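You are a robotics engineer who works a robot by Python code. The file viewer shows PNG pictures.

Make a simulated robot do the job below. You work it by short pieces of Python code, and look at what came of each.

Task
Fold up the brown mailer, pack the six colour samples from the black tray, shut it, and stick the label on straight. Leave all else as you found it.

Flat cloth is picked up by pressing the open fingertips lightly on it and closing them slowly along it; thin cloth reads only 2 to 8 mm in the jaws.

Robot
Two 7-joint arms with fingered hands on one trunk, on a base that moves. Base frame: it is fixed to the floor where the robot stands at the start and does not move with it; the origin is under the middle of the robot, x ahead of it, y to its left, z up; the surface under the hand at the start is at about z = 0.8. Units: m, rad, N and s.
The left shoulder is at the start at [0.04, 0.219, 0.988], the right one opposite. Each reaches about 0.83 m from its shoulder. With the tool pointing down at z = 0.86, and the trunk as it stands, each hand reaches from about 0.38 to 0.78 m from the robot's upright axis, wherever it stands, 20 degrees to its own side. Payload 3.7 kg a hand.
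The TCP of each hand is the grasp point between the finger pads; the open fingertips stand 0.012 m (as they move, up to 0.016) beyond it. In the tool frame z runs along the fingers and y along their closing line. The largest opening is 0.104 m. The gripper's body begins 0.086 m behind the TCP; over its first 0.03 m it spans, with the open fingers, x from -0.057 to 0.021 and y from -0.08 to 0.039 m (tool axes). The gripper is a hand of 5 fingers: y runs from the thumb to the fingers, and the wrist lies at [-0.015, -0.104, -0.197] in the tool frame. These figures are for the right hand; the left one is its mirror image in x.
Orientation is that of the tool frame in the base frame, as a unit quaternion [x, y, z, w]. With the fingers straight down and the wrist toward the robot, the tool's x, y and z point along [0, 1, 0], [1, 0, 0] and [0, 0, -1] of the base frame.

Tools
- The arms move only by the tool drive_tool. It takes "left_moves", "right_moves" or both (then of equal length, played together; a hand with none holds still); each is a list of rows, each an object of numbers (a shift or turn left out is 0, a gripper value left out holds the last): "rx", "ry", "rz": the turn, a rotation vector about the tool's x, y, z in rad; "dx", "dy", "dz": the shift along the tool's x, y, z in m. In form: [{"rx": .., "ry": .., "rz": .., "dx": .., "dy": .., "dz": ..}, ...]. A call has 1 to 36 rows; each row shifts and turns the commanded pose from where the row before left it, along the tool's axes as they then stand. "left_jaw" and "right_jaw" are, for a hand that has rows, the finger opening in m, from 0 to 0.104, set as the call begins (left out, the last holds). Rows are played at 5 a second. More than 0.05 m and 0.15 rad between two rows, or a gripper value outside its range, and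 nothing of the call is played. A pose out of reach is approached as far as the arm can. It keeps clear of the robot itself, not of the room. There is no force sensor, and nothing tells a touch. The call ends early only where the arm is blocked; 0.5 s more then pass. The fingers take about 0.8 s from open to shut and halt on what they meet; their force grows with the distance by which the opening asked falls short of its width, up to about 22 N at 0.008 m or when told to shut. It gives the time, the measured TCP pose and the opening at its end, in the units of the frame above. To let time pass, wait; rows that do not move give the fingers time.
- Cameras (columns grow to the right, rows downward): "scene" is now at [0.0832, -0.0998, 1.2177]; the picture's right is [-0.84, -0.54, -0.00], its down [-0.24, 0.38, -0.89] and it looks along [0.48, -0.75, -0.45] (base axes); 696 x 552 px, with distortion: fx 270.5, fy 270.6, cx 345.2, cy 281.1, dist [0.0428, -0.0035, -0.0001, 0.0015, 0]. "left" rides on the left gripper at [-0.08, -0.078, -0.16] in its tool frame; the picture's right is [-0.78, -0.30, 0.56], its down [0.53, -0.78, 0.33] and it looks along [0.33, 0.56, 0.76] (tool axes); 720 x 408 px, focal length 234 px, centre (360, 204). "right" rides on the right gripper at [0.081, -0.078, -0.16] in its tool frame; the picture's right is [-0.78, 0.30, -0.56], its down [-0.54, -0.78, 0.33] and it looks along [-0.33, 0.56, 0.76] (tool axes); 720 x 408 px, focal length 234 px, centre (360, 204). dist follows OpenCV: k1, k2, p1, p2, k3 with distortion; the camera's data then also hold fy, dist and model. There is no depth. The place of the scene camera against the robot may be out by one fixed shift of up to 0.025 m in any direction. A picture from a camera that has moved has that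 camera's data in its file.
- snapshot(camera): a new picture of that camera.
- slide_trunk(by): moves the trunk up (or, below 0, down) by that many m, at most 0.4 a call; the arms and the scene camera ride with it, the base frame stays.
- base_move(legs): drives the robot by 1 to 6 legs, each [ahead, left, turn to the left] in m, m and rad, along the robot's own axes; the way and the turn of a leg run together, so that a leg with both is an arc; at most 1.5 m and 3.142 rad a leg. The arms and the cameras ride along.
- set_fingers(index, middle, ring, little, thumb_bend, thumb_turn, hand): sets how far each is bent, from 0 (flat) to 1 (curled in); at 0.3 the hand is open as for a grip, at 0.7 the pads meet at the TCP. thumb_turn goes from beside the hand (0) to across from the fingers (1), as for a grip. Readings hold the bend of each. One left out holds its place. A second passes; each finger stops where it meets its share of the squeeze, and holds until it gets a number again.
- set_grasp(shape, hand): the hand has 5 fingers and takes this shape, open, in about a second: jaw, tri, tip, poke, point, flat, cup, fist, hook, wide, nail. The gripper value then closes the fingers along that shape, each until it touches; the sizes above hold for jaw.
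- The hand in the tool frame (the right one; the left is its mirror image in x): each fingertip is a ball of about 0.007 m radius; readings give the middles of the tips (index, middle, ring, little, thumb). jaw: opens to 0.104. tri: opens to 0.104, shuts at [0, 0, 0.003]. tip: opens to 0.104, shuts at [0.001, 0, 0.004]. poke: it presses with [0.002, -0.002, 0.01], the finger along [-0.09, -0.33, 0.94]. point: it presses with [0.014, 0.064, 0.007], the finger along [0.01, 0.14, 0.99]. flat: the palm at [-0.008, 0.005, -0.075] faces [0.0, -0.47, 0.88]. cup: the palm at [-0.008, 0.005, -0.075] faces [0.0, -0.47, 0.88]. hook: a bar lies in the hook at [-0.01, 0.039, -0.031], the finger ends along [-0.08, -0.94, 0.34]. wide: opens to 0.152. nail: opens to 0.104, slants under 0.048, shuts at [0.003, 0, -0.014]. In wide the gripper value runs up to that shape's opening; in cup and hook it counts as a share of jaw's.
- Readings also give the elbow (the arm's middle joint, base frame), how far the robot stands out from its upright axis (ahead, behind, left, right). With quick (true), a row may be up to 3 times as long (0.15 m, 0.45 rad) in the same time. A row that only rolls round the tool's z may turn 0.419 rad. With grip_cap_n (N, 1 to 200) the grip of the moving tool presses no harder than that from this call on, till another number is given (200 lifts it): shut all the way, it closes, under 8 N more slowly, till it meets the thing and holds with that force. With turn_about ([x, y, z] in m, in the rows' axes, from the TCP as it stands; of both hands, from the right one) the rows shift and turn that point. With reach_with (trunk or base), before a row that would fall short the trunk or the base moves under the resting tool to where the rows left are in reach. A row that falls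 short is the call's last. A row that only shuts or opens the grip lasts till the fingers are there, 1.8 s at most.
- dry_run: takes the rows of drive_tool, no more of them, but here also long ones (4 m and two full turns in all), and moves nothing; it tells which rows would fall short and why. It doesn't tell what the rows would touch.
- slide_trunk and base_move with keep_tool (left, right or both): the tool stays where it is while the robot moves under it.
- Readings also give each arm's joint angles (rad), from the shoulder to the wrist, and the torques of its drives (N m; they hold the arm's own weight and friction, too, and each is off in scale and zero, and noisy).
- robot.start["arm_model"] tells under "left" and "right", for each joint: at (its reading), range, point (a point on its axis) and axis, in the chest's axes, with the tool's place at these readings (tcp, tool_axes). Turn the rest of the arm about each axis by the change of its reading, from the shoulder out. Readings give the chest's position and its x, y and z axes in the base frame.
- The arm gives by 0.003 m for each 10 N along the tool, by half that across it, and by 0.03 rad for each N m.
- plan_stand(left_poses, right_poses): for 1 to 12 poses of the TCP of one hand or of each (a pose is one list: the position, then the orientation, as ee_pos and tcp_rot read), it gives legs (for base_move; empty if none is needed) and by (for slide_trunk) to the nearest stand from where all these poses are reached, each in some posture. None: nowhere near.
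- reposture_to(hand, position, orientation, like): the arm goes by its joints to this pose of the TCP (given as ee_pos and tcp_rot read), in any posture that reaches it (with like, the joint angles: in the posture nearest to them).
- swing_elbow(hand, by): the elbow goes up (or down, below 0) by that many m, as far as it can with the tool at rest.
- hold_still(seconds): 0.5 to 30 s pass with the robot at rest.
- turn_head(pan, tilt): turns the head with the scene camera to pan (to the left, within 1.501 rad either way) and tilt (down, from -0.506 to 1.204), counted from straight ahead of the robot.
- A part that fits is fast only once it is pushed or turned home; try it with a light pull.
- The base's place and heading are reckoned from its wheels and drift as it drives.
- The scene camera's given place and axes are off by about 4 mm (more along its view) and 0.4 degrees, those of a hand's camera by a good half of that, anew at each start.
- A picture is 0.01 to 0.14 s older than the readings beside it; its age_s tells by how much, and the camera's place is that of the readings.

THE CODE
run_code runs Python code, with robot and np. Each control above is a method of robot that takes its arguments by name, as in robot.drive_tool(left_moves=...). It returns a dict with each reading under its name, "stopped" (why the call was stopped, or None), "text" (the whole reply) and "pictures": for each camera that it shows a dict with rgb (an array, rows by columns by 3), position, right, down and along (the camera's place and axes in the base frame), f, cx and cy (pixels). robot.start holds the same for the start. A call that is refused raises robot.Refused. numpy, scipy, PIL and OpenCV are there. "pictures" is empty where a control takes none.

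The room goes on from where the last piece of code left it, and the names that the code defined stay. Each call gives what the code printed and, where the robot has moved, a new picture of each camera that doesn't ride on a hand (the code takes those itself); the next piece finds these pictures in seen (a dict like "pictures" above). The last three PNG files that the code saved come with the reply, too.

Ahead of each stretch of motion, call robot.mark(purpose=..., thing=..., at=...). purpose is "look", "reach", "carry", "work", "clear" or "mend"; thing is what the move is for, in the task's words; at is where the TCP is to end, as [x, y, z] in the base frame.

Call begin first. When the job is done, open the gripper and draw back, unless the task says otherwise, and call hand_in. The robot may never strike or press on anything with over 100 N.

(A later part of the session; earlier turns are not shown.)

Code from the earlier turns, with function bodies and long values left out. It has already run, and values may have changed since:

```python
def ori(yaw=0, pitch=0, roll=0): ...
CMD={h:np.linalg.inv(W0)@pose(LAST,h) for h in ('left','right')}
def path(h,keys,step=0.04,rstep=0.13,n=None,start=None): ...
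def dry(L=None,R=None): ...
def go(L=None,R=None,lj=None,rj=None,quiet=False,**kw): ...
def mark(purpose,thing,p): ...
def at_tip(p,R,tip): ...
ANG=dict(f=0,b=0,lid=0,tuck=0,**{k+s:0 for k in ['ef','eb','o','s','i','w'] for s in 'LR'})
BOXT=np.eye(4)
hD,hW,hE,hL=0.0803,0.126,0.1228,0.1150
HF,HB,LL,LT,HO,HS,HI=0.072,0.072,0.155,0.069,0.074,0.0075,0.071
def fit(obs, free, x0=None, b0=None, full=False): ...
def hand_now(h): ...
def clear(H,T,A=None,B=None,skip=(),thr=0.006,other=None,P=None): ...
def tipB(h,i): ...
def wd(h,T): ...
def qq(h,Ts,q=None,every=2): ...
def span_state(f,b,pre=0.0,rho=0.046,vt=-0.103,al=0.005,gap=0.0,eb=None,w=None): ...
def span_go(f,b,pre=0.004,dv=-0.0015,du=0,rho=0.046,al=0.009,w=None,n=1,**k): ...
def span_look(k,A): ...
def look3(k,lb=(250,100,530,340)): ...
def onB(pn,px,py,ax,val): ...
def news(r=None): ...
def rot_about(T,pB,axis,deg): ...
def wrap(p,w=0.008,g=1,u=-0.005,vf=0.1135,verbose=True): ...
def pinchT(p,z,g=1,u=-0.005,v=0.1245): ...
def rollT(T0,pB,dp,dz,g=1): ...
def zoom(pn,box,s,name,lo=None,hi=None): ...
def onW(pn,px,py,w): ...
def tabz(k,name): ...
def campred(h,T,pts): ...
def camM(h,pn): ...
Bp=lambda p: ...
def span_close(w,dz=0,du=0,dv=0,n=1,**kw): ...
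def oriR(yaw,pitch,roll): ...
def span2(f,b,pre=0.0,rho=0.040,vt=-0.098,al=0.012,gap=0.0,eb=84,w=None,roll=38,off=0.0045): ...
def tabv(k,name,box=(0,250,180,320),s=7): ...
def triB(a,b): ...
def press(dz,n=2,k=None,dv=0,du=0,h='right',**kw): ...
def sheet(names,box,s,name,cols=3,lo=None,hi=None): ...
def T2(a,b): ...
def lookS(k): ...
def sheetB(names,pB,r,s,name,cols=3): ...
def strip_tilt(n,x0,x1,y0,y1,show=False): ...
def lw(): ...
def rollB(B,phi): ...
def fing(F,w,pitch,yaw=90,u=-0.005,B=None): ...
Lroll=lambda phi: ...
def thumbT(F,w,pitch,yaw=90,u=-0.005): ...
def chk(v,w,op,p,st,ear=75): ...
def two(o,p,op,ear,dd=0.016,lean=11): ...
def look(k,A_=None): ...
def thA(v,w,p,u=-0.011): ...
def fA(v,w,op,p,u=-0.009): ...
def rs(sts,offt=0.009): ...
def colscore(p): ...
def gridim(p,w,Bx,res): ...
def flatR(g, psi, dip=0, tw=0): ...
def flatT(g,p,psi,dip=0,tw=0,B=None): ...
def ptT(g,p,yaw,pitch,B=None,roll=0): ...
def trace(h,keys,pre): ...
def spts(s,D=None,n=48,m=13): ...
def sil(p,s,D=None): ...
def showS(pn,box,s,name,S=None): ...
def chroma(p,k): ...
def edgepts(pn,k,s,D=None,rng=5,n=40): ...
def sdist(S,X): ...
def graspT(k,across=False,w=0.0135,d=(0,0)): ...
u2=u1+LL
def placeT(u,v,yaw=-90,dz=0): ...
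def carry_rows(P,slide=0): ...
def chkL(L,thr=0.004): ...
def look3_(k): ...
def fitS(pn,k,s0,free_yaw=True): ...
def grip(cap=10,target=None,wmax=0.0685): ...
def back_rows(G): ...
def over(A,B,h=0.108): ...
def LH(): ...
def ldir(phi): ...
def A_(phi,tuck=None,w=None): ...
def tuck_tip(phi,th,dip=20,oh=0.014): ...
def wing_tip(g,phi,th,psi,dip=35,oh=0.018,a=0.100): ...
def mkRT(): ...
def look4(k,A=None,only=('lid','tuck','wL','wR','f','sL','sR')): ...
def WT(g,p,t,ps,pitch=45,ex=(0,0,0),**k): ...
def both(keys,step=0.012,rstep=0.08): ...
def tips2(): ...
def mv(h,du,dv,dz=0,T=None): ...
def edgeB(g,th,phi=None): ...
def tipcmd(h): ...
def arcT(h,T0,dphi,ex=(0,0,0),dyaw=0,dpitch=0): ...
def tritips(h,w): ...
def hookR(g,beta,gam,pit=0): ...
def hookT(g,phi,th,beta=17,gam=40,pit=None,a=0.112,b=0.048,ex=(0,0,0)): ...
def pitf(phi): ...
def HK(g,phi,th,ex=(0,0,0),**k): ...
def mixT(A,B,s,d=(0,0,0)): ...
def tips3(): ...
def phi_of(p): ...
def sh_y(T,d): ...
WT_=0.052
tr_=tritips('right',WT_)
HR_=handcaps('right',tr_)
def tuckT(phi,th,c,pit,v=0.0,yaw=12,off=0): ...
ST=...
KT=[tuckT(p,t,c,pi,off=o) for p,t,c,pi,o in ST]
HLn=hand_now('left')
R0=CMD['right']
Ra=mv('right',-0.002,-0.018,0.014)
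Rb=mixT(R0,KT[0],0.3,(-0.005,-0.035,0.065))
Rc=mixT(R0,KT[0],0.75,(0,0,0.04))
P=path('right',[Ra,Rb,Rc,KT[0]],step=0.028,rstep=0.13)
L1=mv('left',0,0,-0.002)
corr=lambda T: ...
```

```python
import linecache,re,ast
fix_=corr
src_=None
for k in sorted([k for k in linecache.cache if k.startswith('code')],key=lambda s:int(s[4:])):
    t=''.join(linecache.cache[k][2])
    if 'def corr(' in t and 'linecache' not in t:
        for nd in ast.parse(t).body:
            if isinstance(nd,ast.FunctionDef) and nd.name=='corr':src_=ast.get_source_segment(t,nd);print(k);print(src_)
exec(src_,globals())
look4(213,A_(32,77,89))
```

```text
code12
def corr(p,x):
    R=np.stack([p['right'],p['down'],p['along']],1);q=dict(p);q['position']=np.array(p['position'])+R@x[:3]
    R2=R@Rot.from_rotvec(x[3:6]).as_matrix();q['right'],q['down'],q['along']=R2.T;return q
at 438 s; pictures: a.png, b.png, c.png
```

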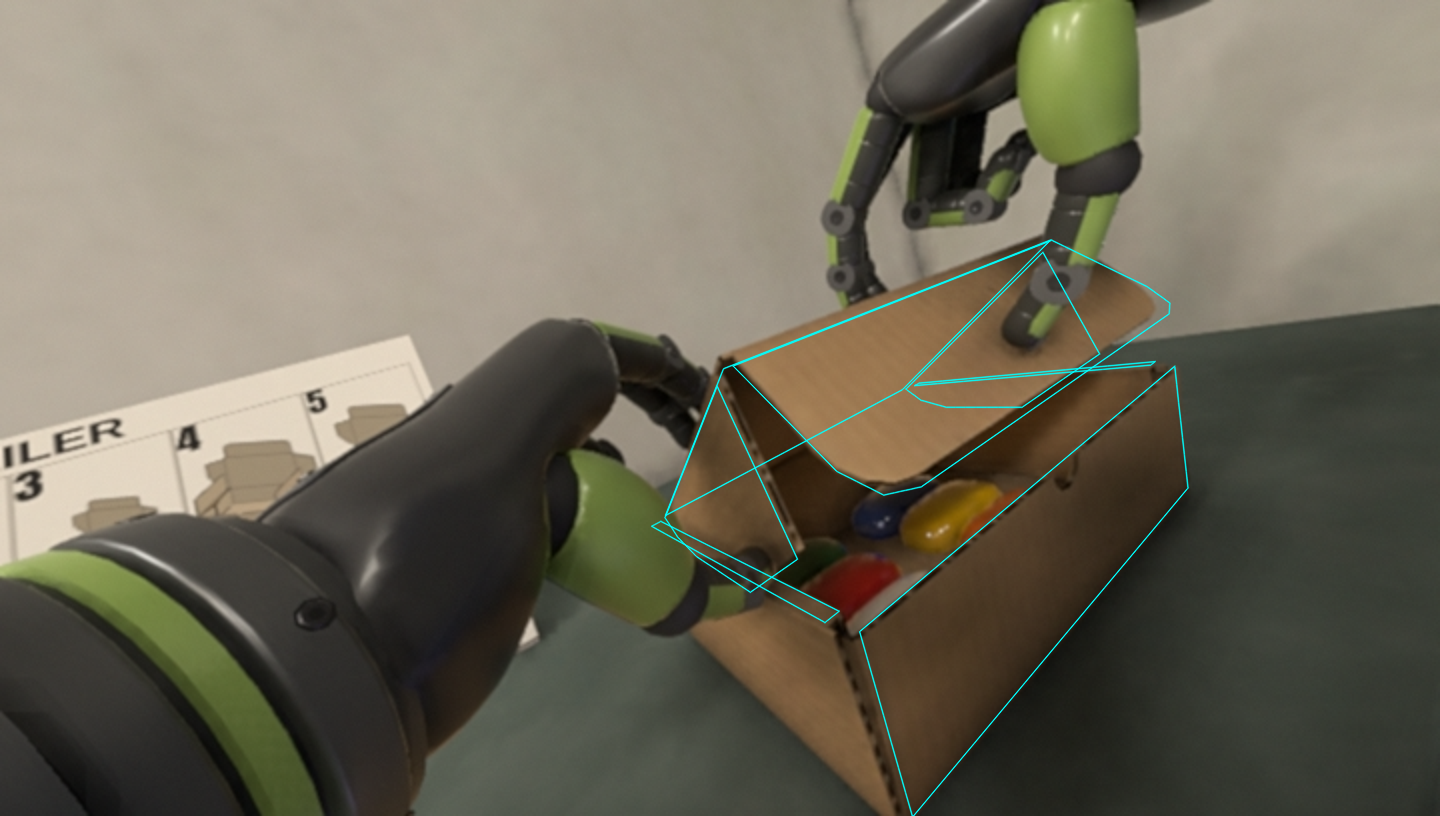

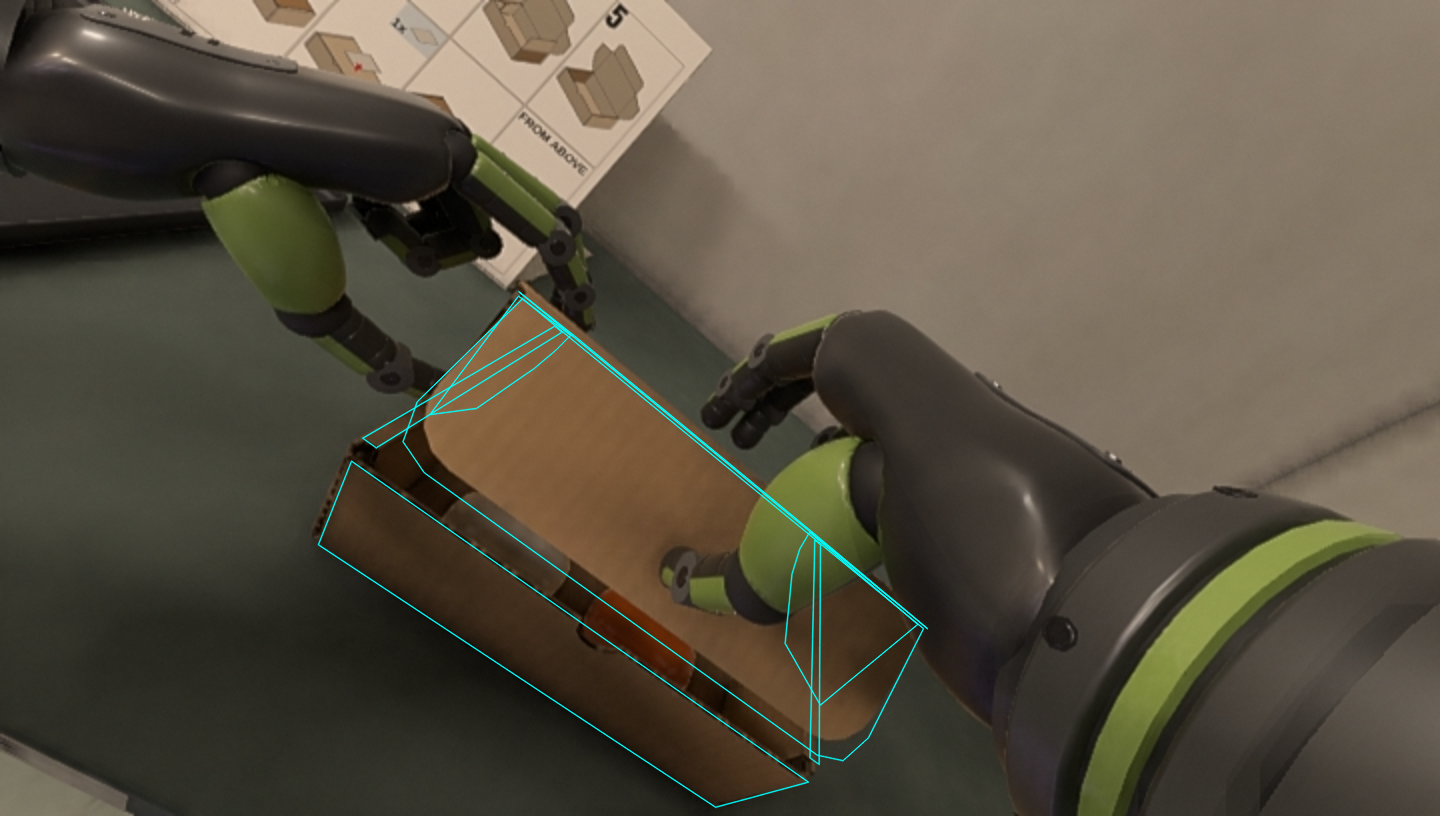

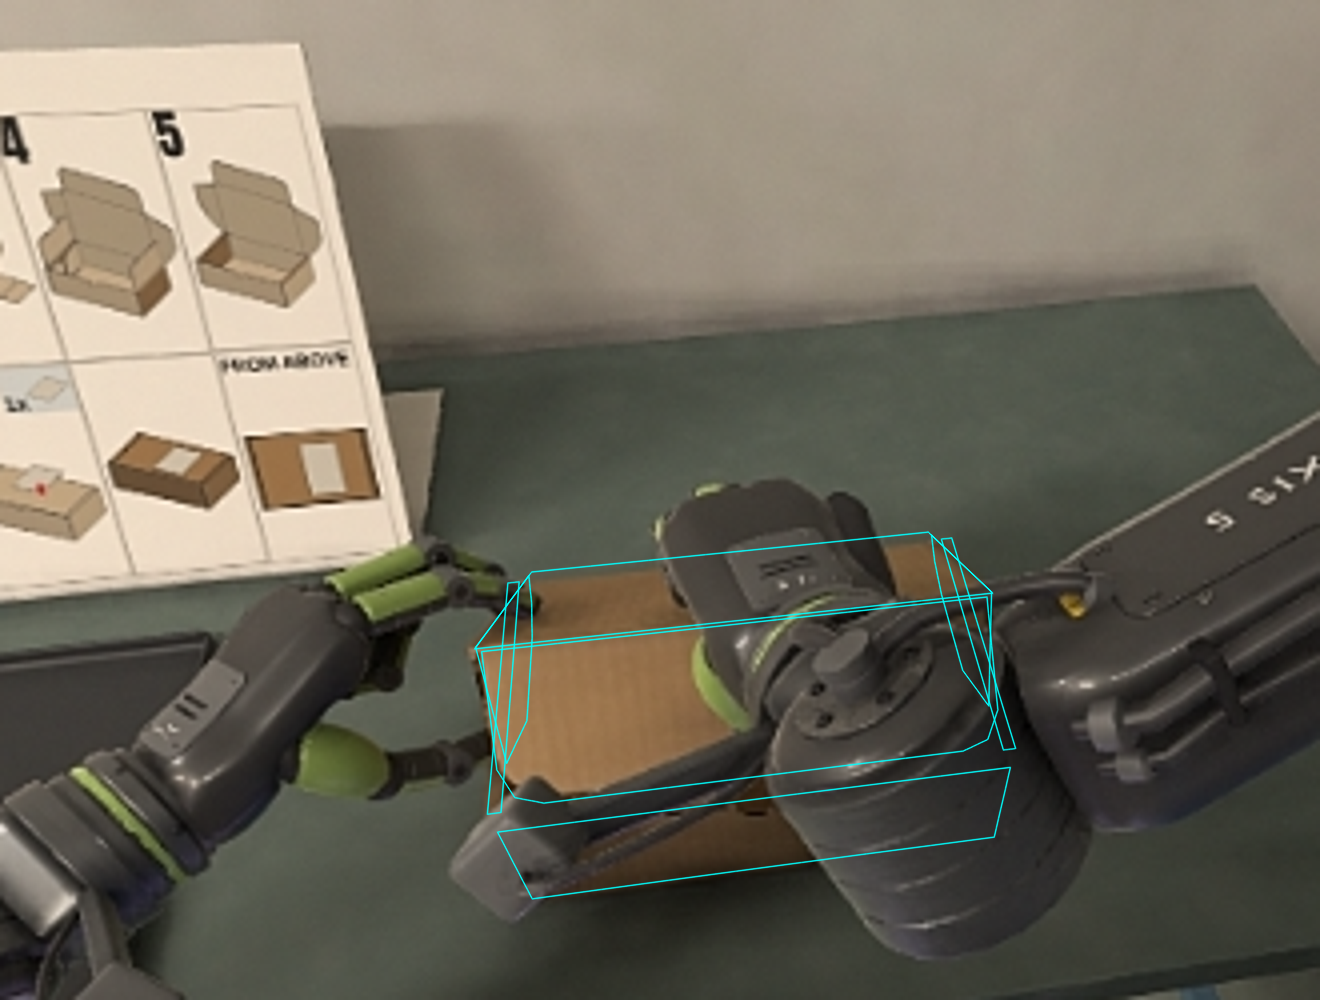

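```python
fx=lambda T:mv('right',0.002,0,-0.003,T=T)
K5=tuckT(31,102,.040,33)
mark('work','tuck flap of the mailer',K5[:3,3])
go(R=path('right',[fx(KT[4]),fx(K5)],step=0.008,rstep=0.06))
tips3()
look4(214,A_(31,102,89))
```

```text
right pos [0.0009 0.0394 0.1404] err mm [-4.3 -0.4  5.9] rot 0.003 w 0.053 q [ 1.82  0.28 -2.05  2.28  0.25 -1.45  2.02] elb [-0.14 -0.28  0.38]
   tips [[27.5, 54.7, 155.4], [31.9, 37.4, 154.5], [-28.6, 7.5, 183.0], [-30.6, -5.8, 187.3], [-24.4, 34.2, 119.2]]
left 0.0544 [array([ -3.4,  98.9, 137.4]), array([  6.9, 110.6, 131.8]), array([-39.8, 125. ,  84. ])]
right 0.053 [array([-19.7,  20.5, 156.9]), array([-15.4,   3.2, 156. ]), array([-71.7,   0.4, 120.7])]
at 439 s; pictures: scene, a.png, b.png, c.png
```

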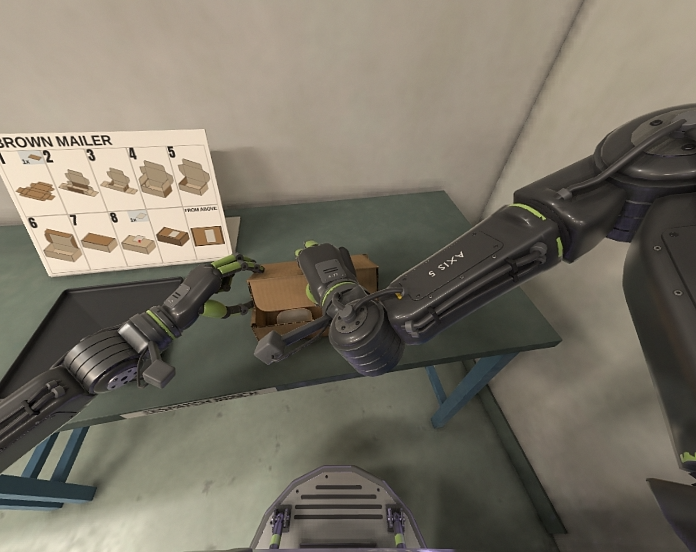

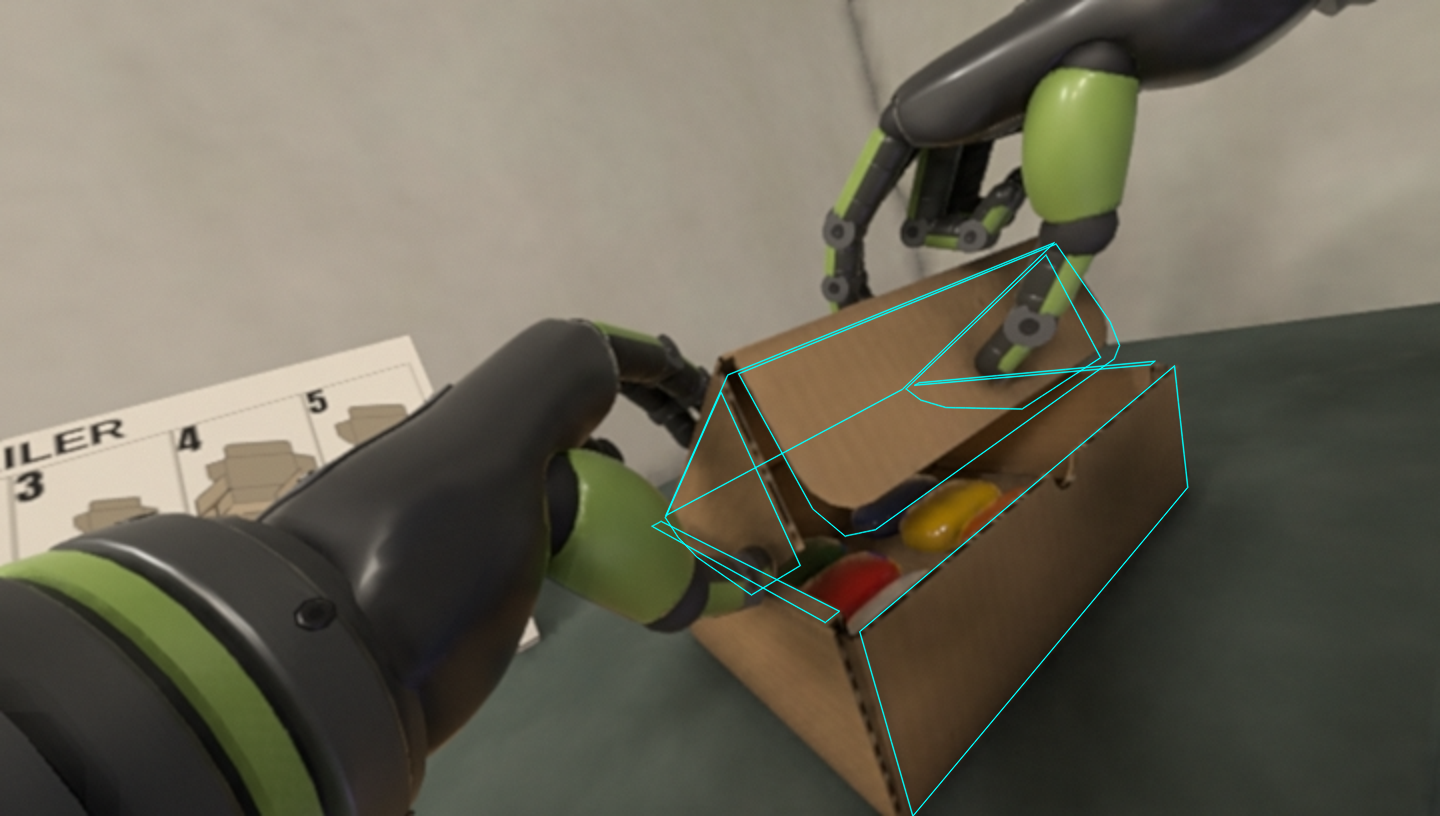

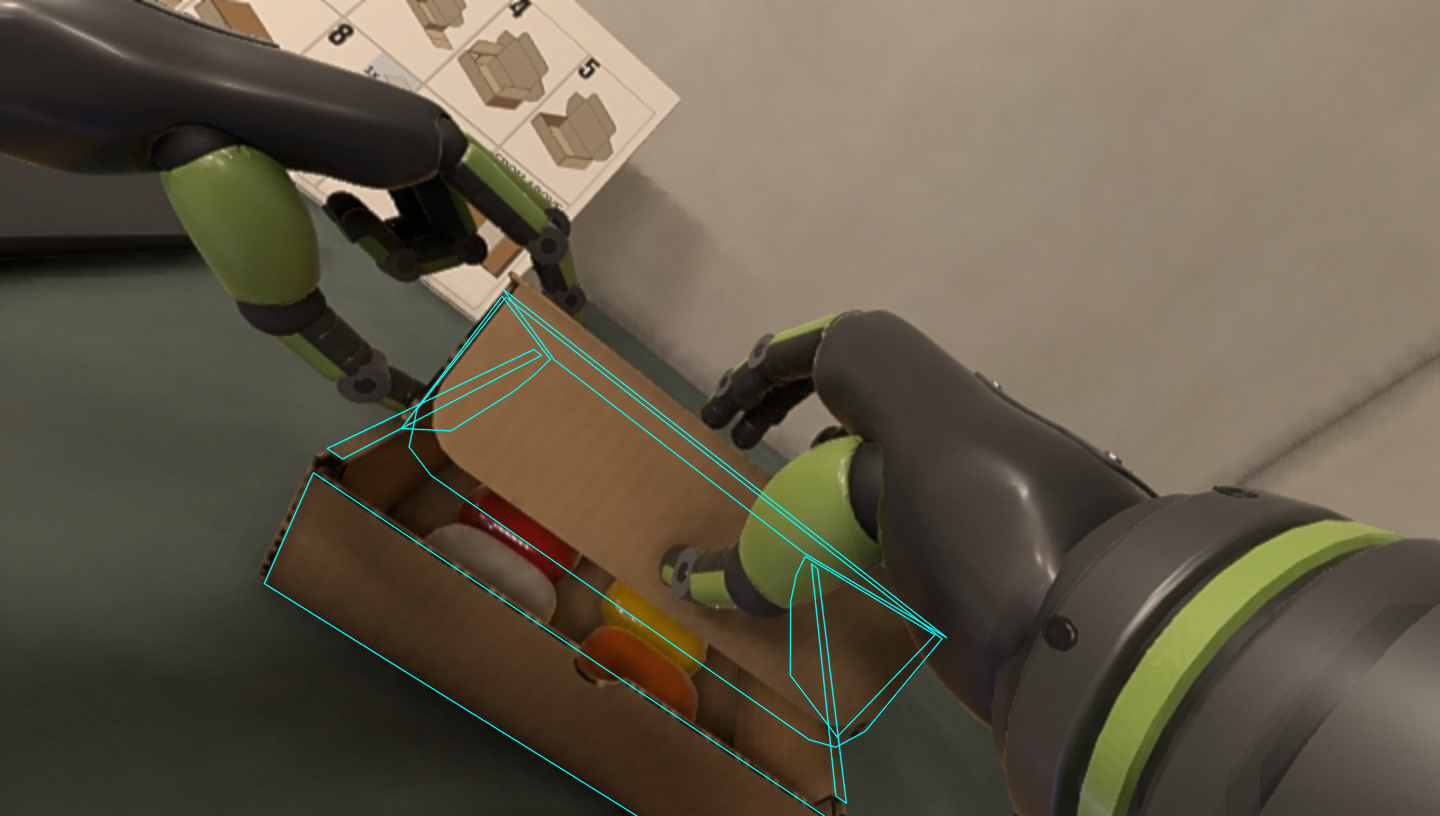

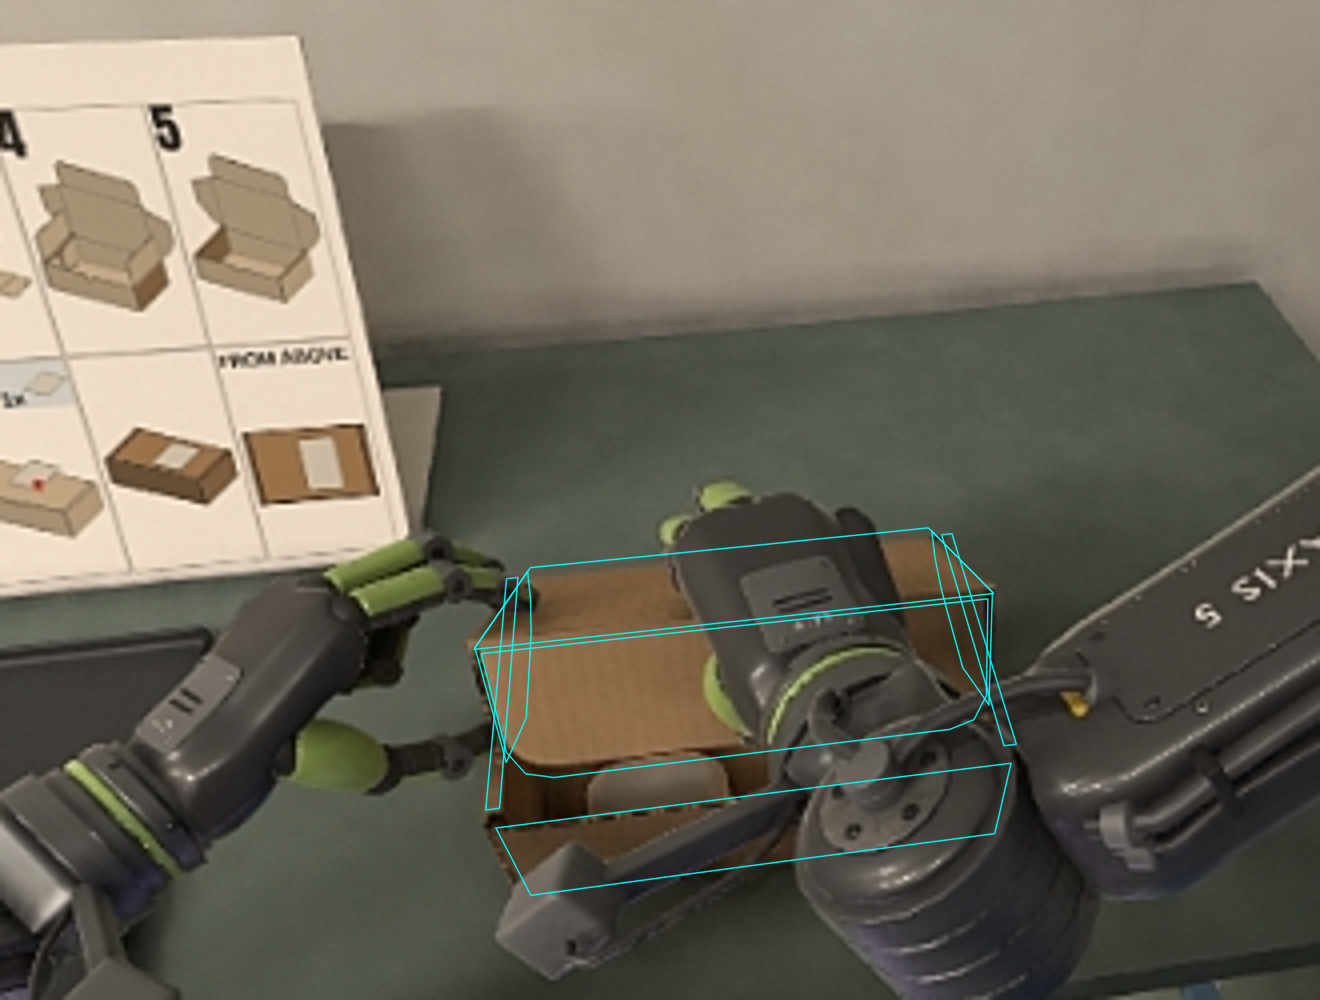

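```python
d=fit([('l214','lid',(u2,hL,0),722,358),('r214','lid',(u2,hL,0),513,275),('r214','tuck',((u2+0.064,0.09),(u2+0.064,-0.09)),560,526),('r214','tuck',((u2+0.064,0.09),(u2+0.064,-0.09)),760,678),('l214','tuck',((u2+0.064,0.09),(u2+0.064,-0.09)),900,482),('l214','tuck',((u2+0.064,0.09),(u2+0.064,-0.09)),1080,362)],['lid','tuck'],{'tuck':100})
fx2=lambda T:mv('right',0.001,0,-0.005,T=T)
K6=tuckT(25,100,.040,39);K7=tuckT(18.5,99,.038,44)
for K,a in ((K6,(26,102)),(K7,(19.5,101))):
    print(clear(HR_,K,A_(*a,89),thr=0.012,other=(HLn,CMD['left'])))
P=path('right',[fx2(K6),fx2(K7)],step=0.007,rstep=0.05)
dry(R=P)
mark('work','lid of the mailer',K7[:3,3])
go(R=P)
tips3()
look4(215,A_(20,101,89))
```

```text
{'lid': 60.4677, 'tuck': 105.3923} res [-1.9  2.  -0.   1.1 -2.3  1.   1.8  1.5]
{'i2-lid': 4, 'm2-lid': 6, 'r1-lid': 7, 'r2-lid': 10, 'r1-tuck': 7, 'r2-tuck': 9, 't2-tuck': -1}
{'t2-f': 6, 'i2-lid': 6, 'm2-lid': 7, 'r1-lid': 8, 'r2-lid': 10, 'r1-tuck': 8, 'r2-tuck': 9, 't2-tuck': -1}
every row is in reach
right fingertips at the last pose, as now bent (base frame): [[0.407, -0.515, 0.93], [0.406, -0.533, 0.93], [0.335, -0.547, 0.945], [0.33, -0.559, 0.948], [0.359, -0.523, 0.884]]
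right pos [-0.0113  0.039   0.1071] err mm [-3.4  0.3  1.6] rot 0.005 w 0.0522 q [ 1.61  0.23 -2.18  2.28 -0.16 -1.68  2.07] elb [-0.12 -0.26  0.32]
   tips [[13.9, 53.9, 129.3], [17.1, 36.2, 127.6], [-51.5, 4.9, 145.3], [-53.7, -7.8, 149.4], [-31.8, 35.3, 82.8]]
left 0.0509 [array([ -4.5, 100.3, 134. ]), array([  5.6, 111.5, 127.7]), array([-39.3, 124. ,  84.4])]
right 0.0522 [array([-33.3,  19.8, 130.8]), array([-30.2,   2.1, 129.1]), array([-79.1,   1.5,  84.3])]
at 440 s; pictures: scene, a.png, b.png, c.png
```

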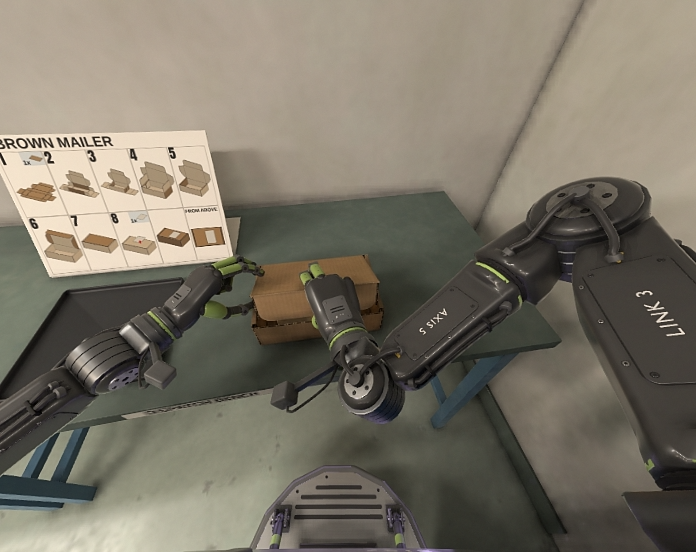

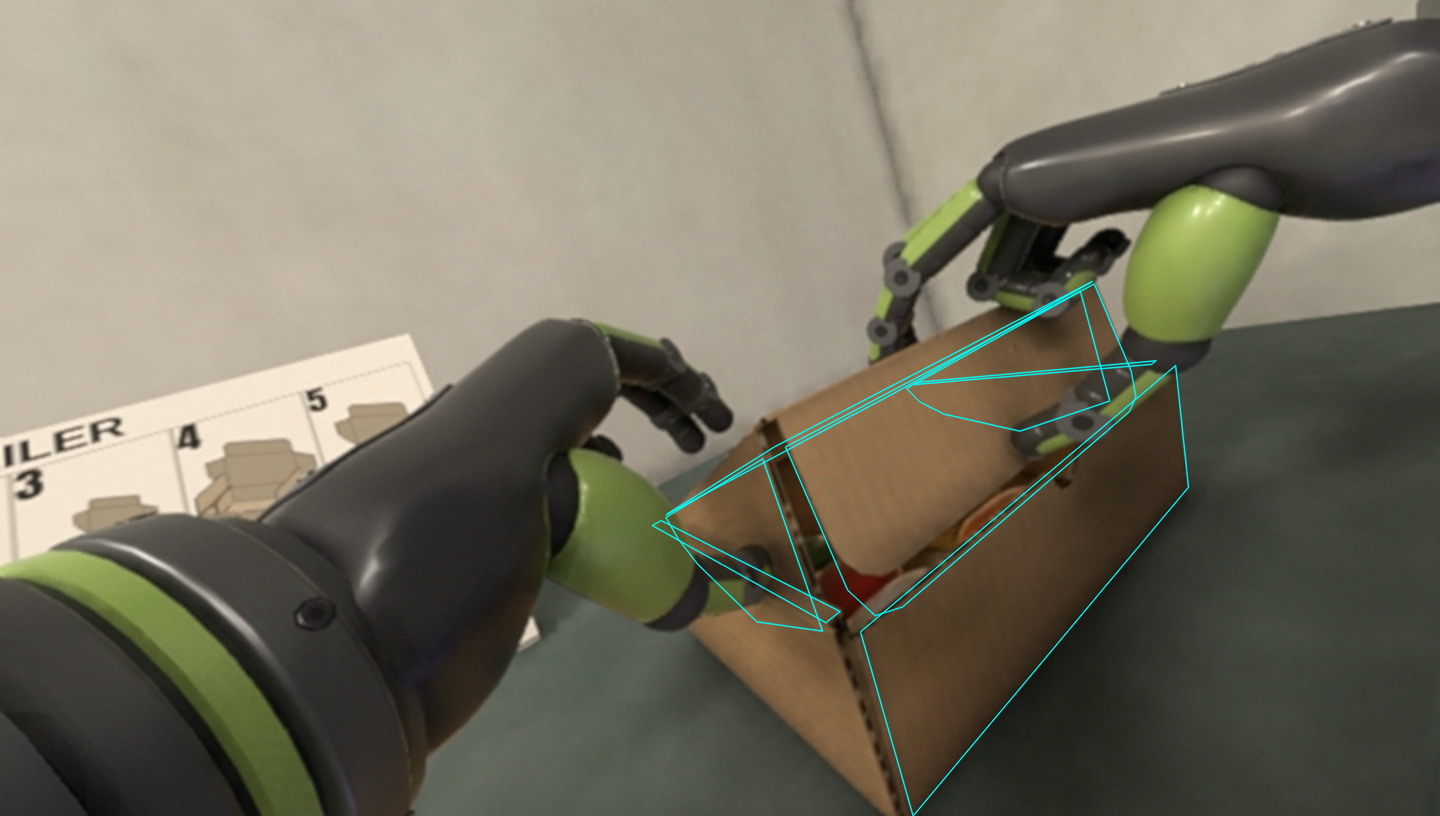

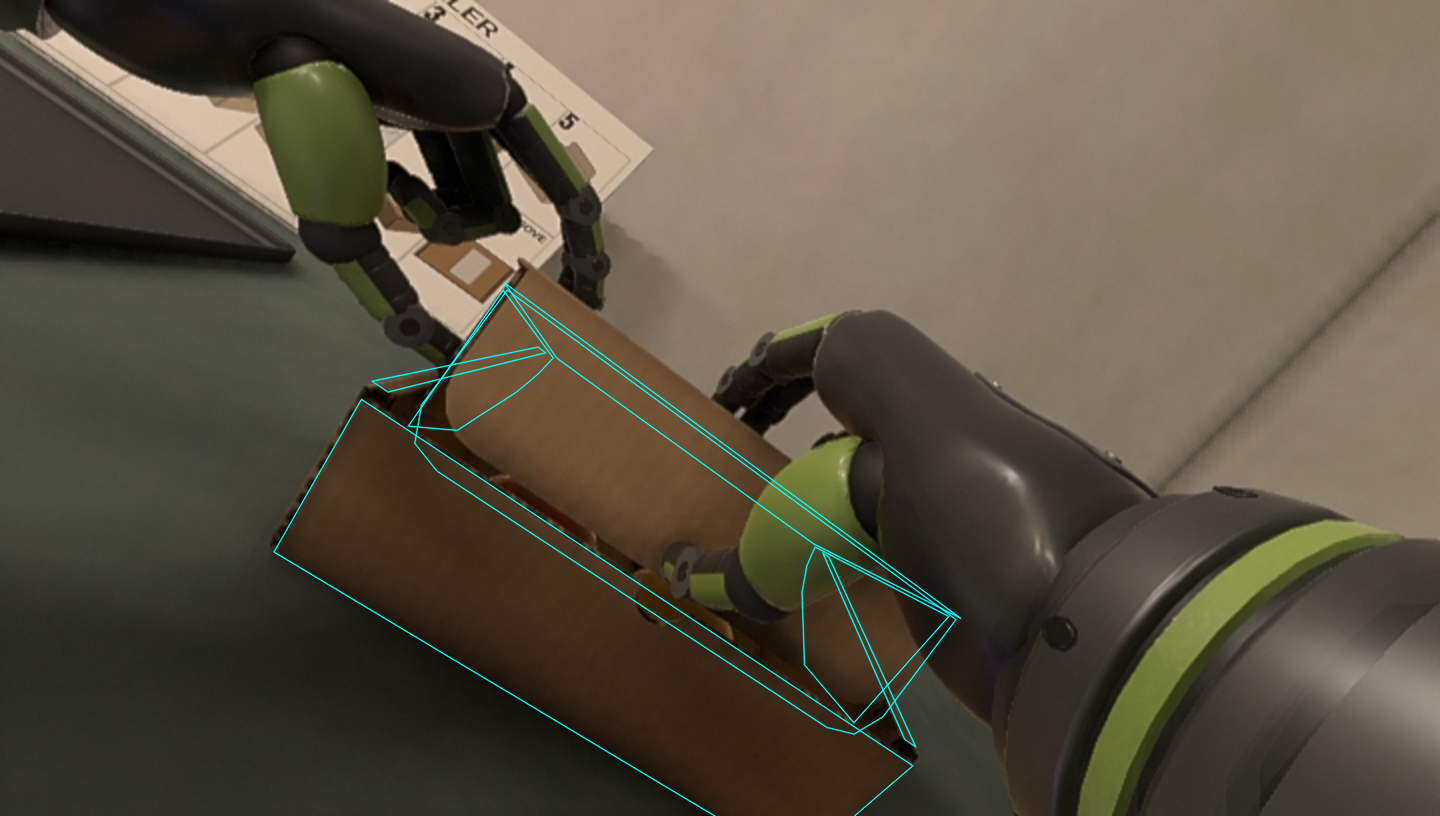

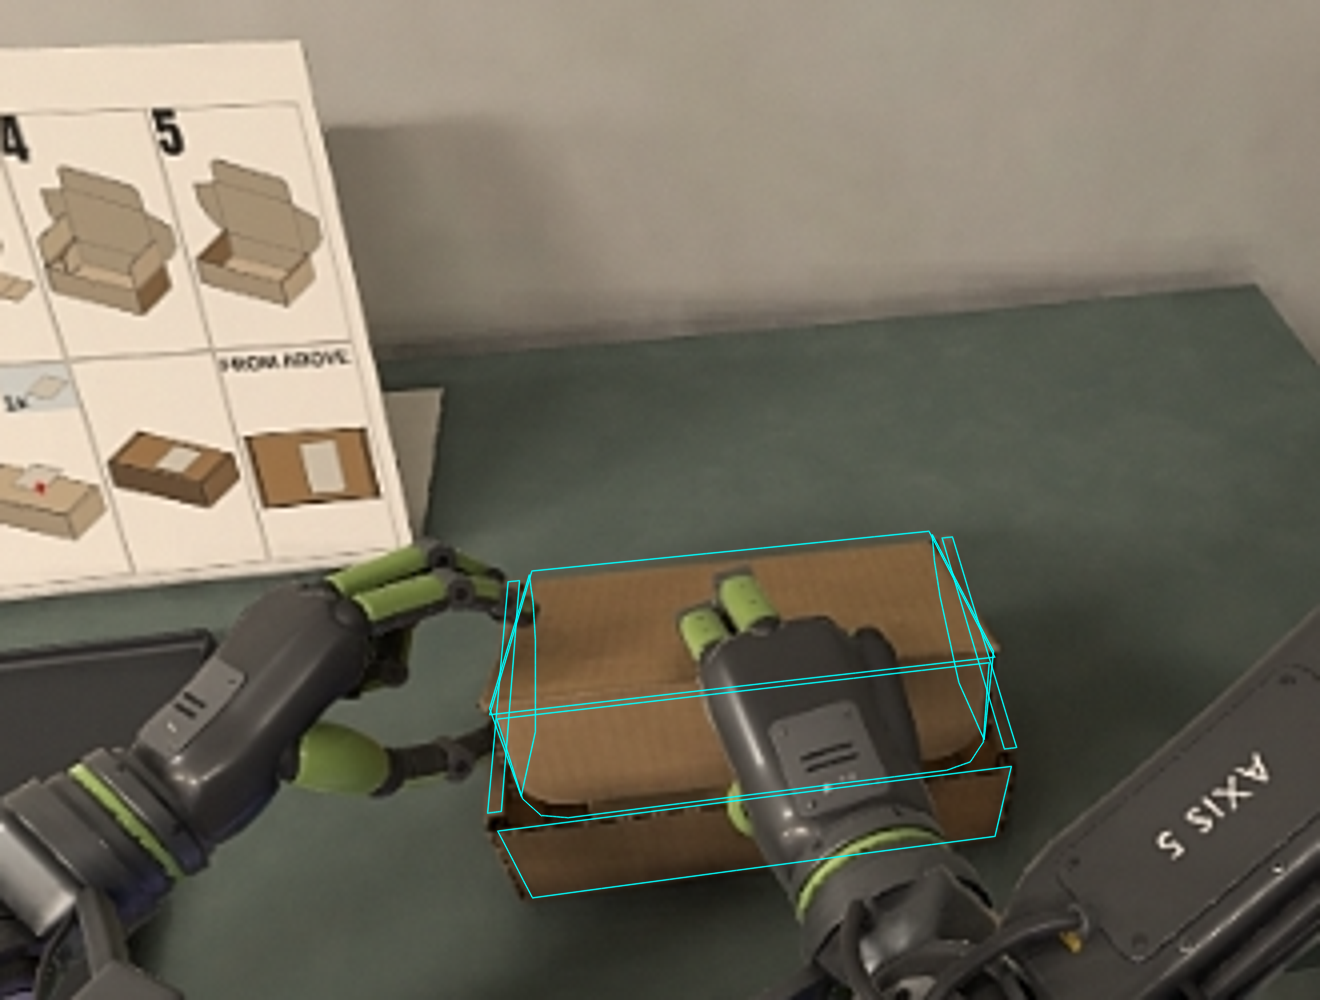

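```python
te=((u2+0.065,0.09),(u2+0.065,-0.09))
d=fit([('l215','lid',(u2,hL,0),765,420),('r215','lid',(u2,hL,0),521,261),('r215','tuck',te,540,497),('r215','tuck',te,800,672),('l215','tuck',te,900,562),('l215','tuck',te,990,495)],['lid','tuck'],{'tuck':100,'lid':70})
phi=93-d['lid'];H=LH()+LL*ldir(phi);print(phi,H,H+0.065*ldir(phi-d['tuck']))
for i in (0,1):print(phi_of(tipB('right',i)))
zoom('l215',(350,170,610,350),5,'a');zoom('r215',(150,110,480,400),4,'b')
```

```text
{'lid': 70.0298, 'tuck': 103.8433} res [-3.2  0.7 -0.3  0.8 -0.8 -0.5 -0.2  1.2]
22.970249126417244 [-0.0586  0.      0.1339] [-0.069   0.      0.0697]
(np.float64(22.333352976213387), np.float64(0.13063542450667698))
(np.float64(22.13759162831454), np.float64(0.12709244253333193))
at 440 s; pictures: a.png, b.png
```

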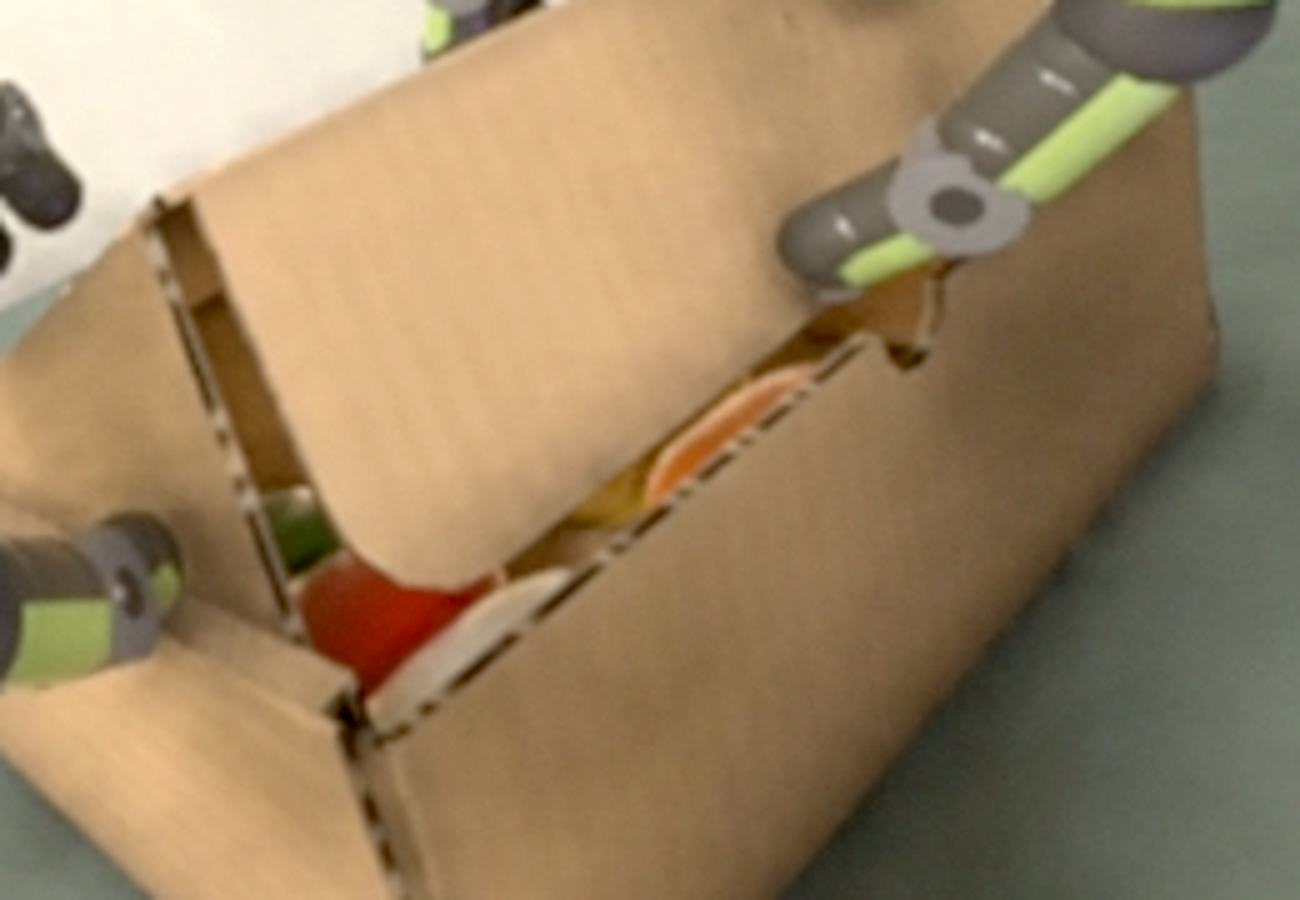

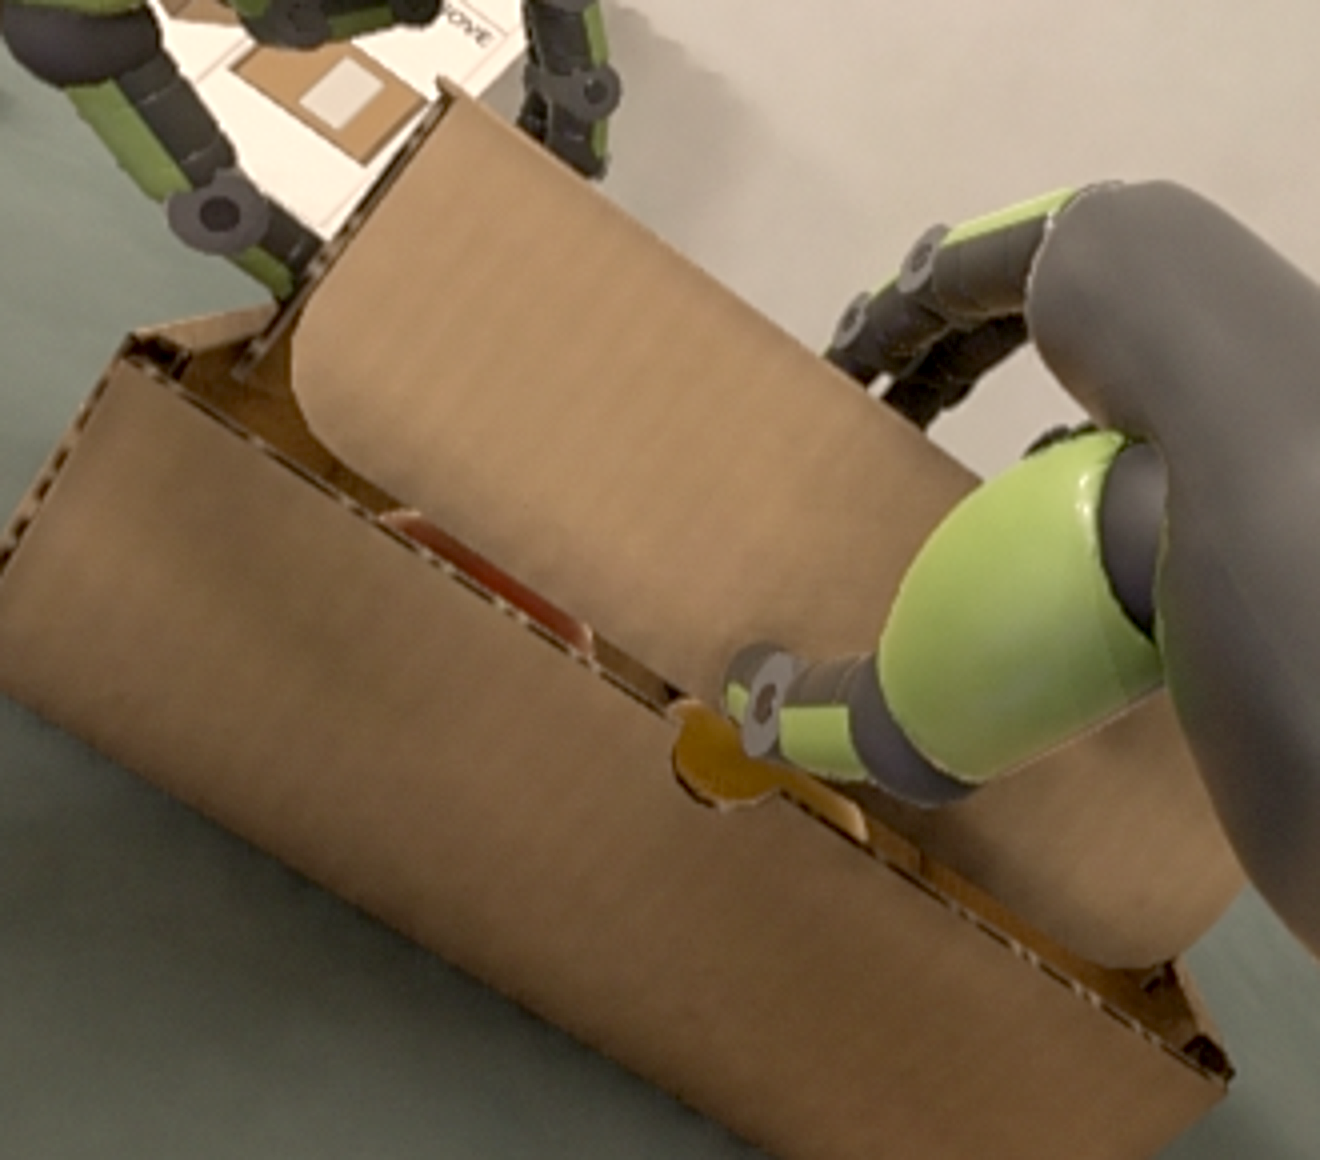

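```python
def thT(u,w,pit,v=0.001):return mv('right',0.003,0,-0.002,T=BOXT@at_tip([u,v,w],ori(12,pit),tr_[4]))
KS=[thT(-0.082,0.086,33),thT(-0.088,0.087,22),thT(-0.104,0.084,13)]
for T in KS:
    Tb=np.linalg.inv(BOXT)@mv('right',-0.003,0,0.002,T=T);tp=(Tb[:3,:3]@tr_.T).T+Tb[:3,3];ph=min(phi_of(tp[0])[0],phi_of(tp[1])[0])
    print(tp[[0,1,4]].round(3).tolist(),round(ph,1),clear(HR_,mv('right',-0.003,0,0.002,T=T),A_(ph,95,89),thr=0.01,other=(HLn,CMD['left'])))
P=path('right',KS,step=0.007,rstep=0.06);print(len(P))
dry(R=P)
mark('work','lid of the mailer',KS[-1][:3,3])
go(R=P)
tips3()
look4(216,A_(7,90,89))
```

```text
[[-0.029, 0.022, 0.122], [-0.025, 0.004, 0.122], [-0.082, 0.001, 0.086]] 19.3 {'t2-f': 3, 'i2-lid': -3, 'm2-lid': -2, 'r1-lid': 4, 'r2-lid': 6, 'r1-tuck': 4, 'r2-tuck': 5, 't2-tuck': -1}
[[-0.029, 0.023, 0.111], [-0.025, 0.006, 0.111], [-0.088, 0.001, 0.087]] 14.4 {'t2-f': 4, 'i2-lid': -3, 'm2-lid': -2, 't2-tuck': 7}
[[-0.042, 0.024, 0.098], [-0.038, 0.006, 0.098], [-0.104, 0.001, 0.084]] 7.3 {'i2-lid': -3, 'm2-lid': -3}
10
every row is in reach
right fingertips at the last pose, as now bent (base frame): [[0.402, -0.509, 0.9], [0.4, -0.527, 0.899], [0.345, -0.541, 0.952], [0.343, -0.553, 0.958], [0.336, -0.516, 0.885]]
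right pos [-0.0222  0.0413  0.0947] err mm [ 0.4 -0.4  3.6] rot 0.011 w 0.0535 q [ 1.77  0.29 -1.94  2.2   0.62 -1.31  1.84] elb [-0.14 -0.28  0.37]
   tips [[8.2, 56.5, 99.1], [14.3, 39.1, 98.8], [-37.1, 12.2, 146.7], [-37.3, 0.2, 152.7], [-53.8, 34.6, 83.4]]
left 0.0588 [array([ -3.5,  99.5, 133.6]), array([  6.6, 110.7, 127.3]), array([-42. , 126.7,  83.6])]
right 0.0535 [array([-38.9,  22.4, 100.6]), array([-33. ,   5. , 100.3]), array([-101.1,    1. ,   84.9])]
at 443 s; pictures: scene, a.png, b.png, c.png
```

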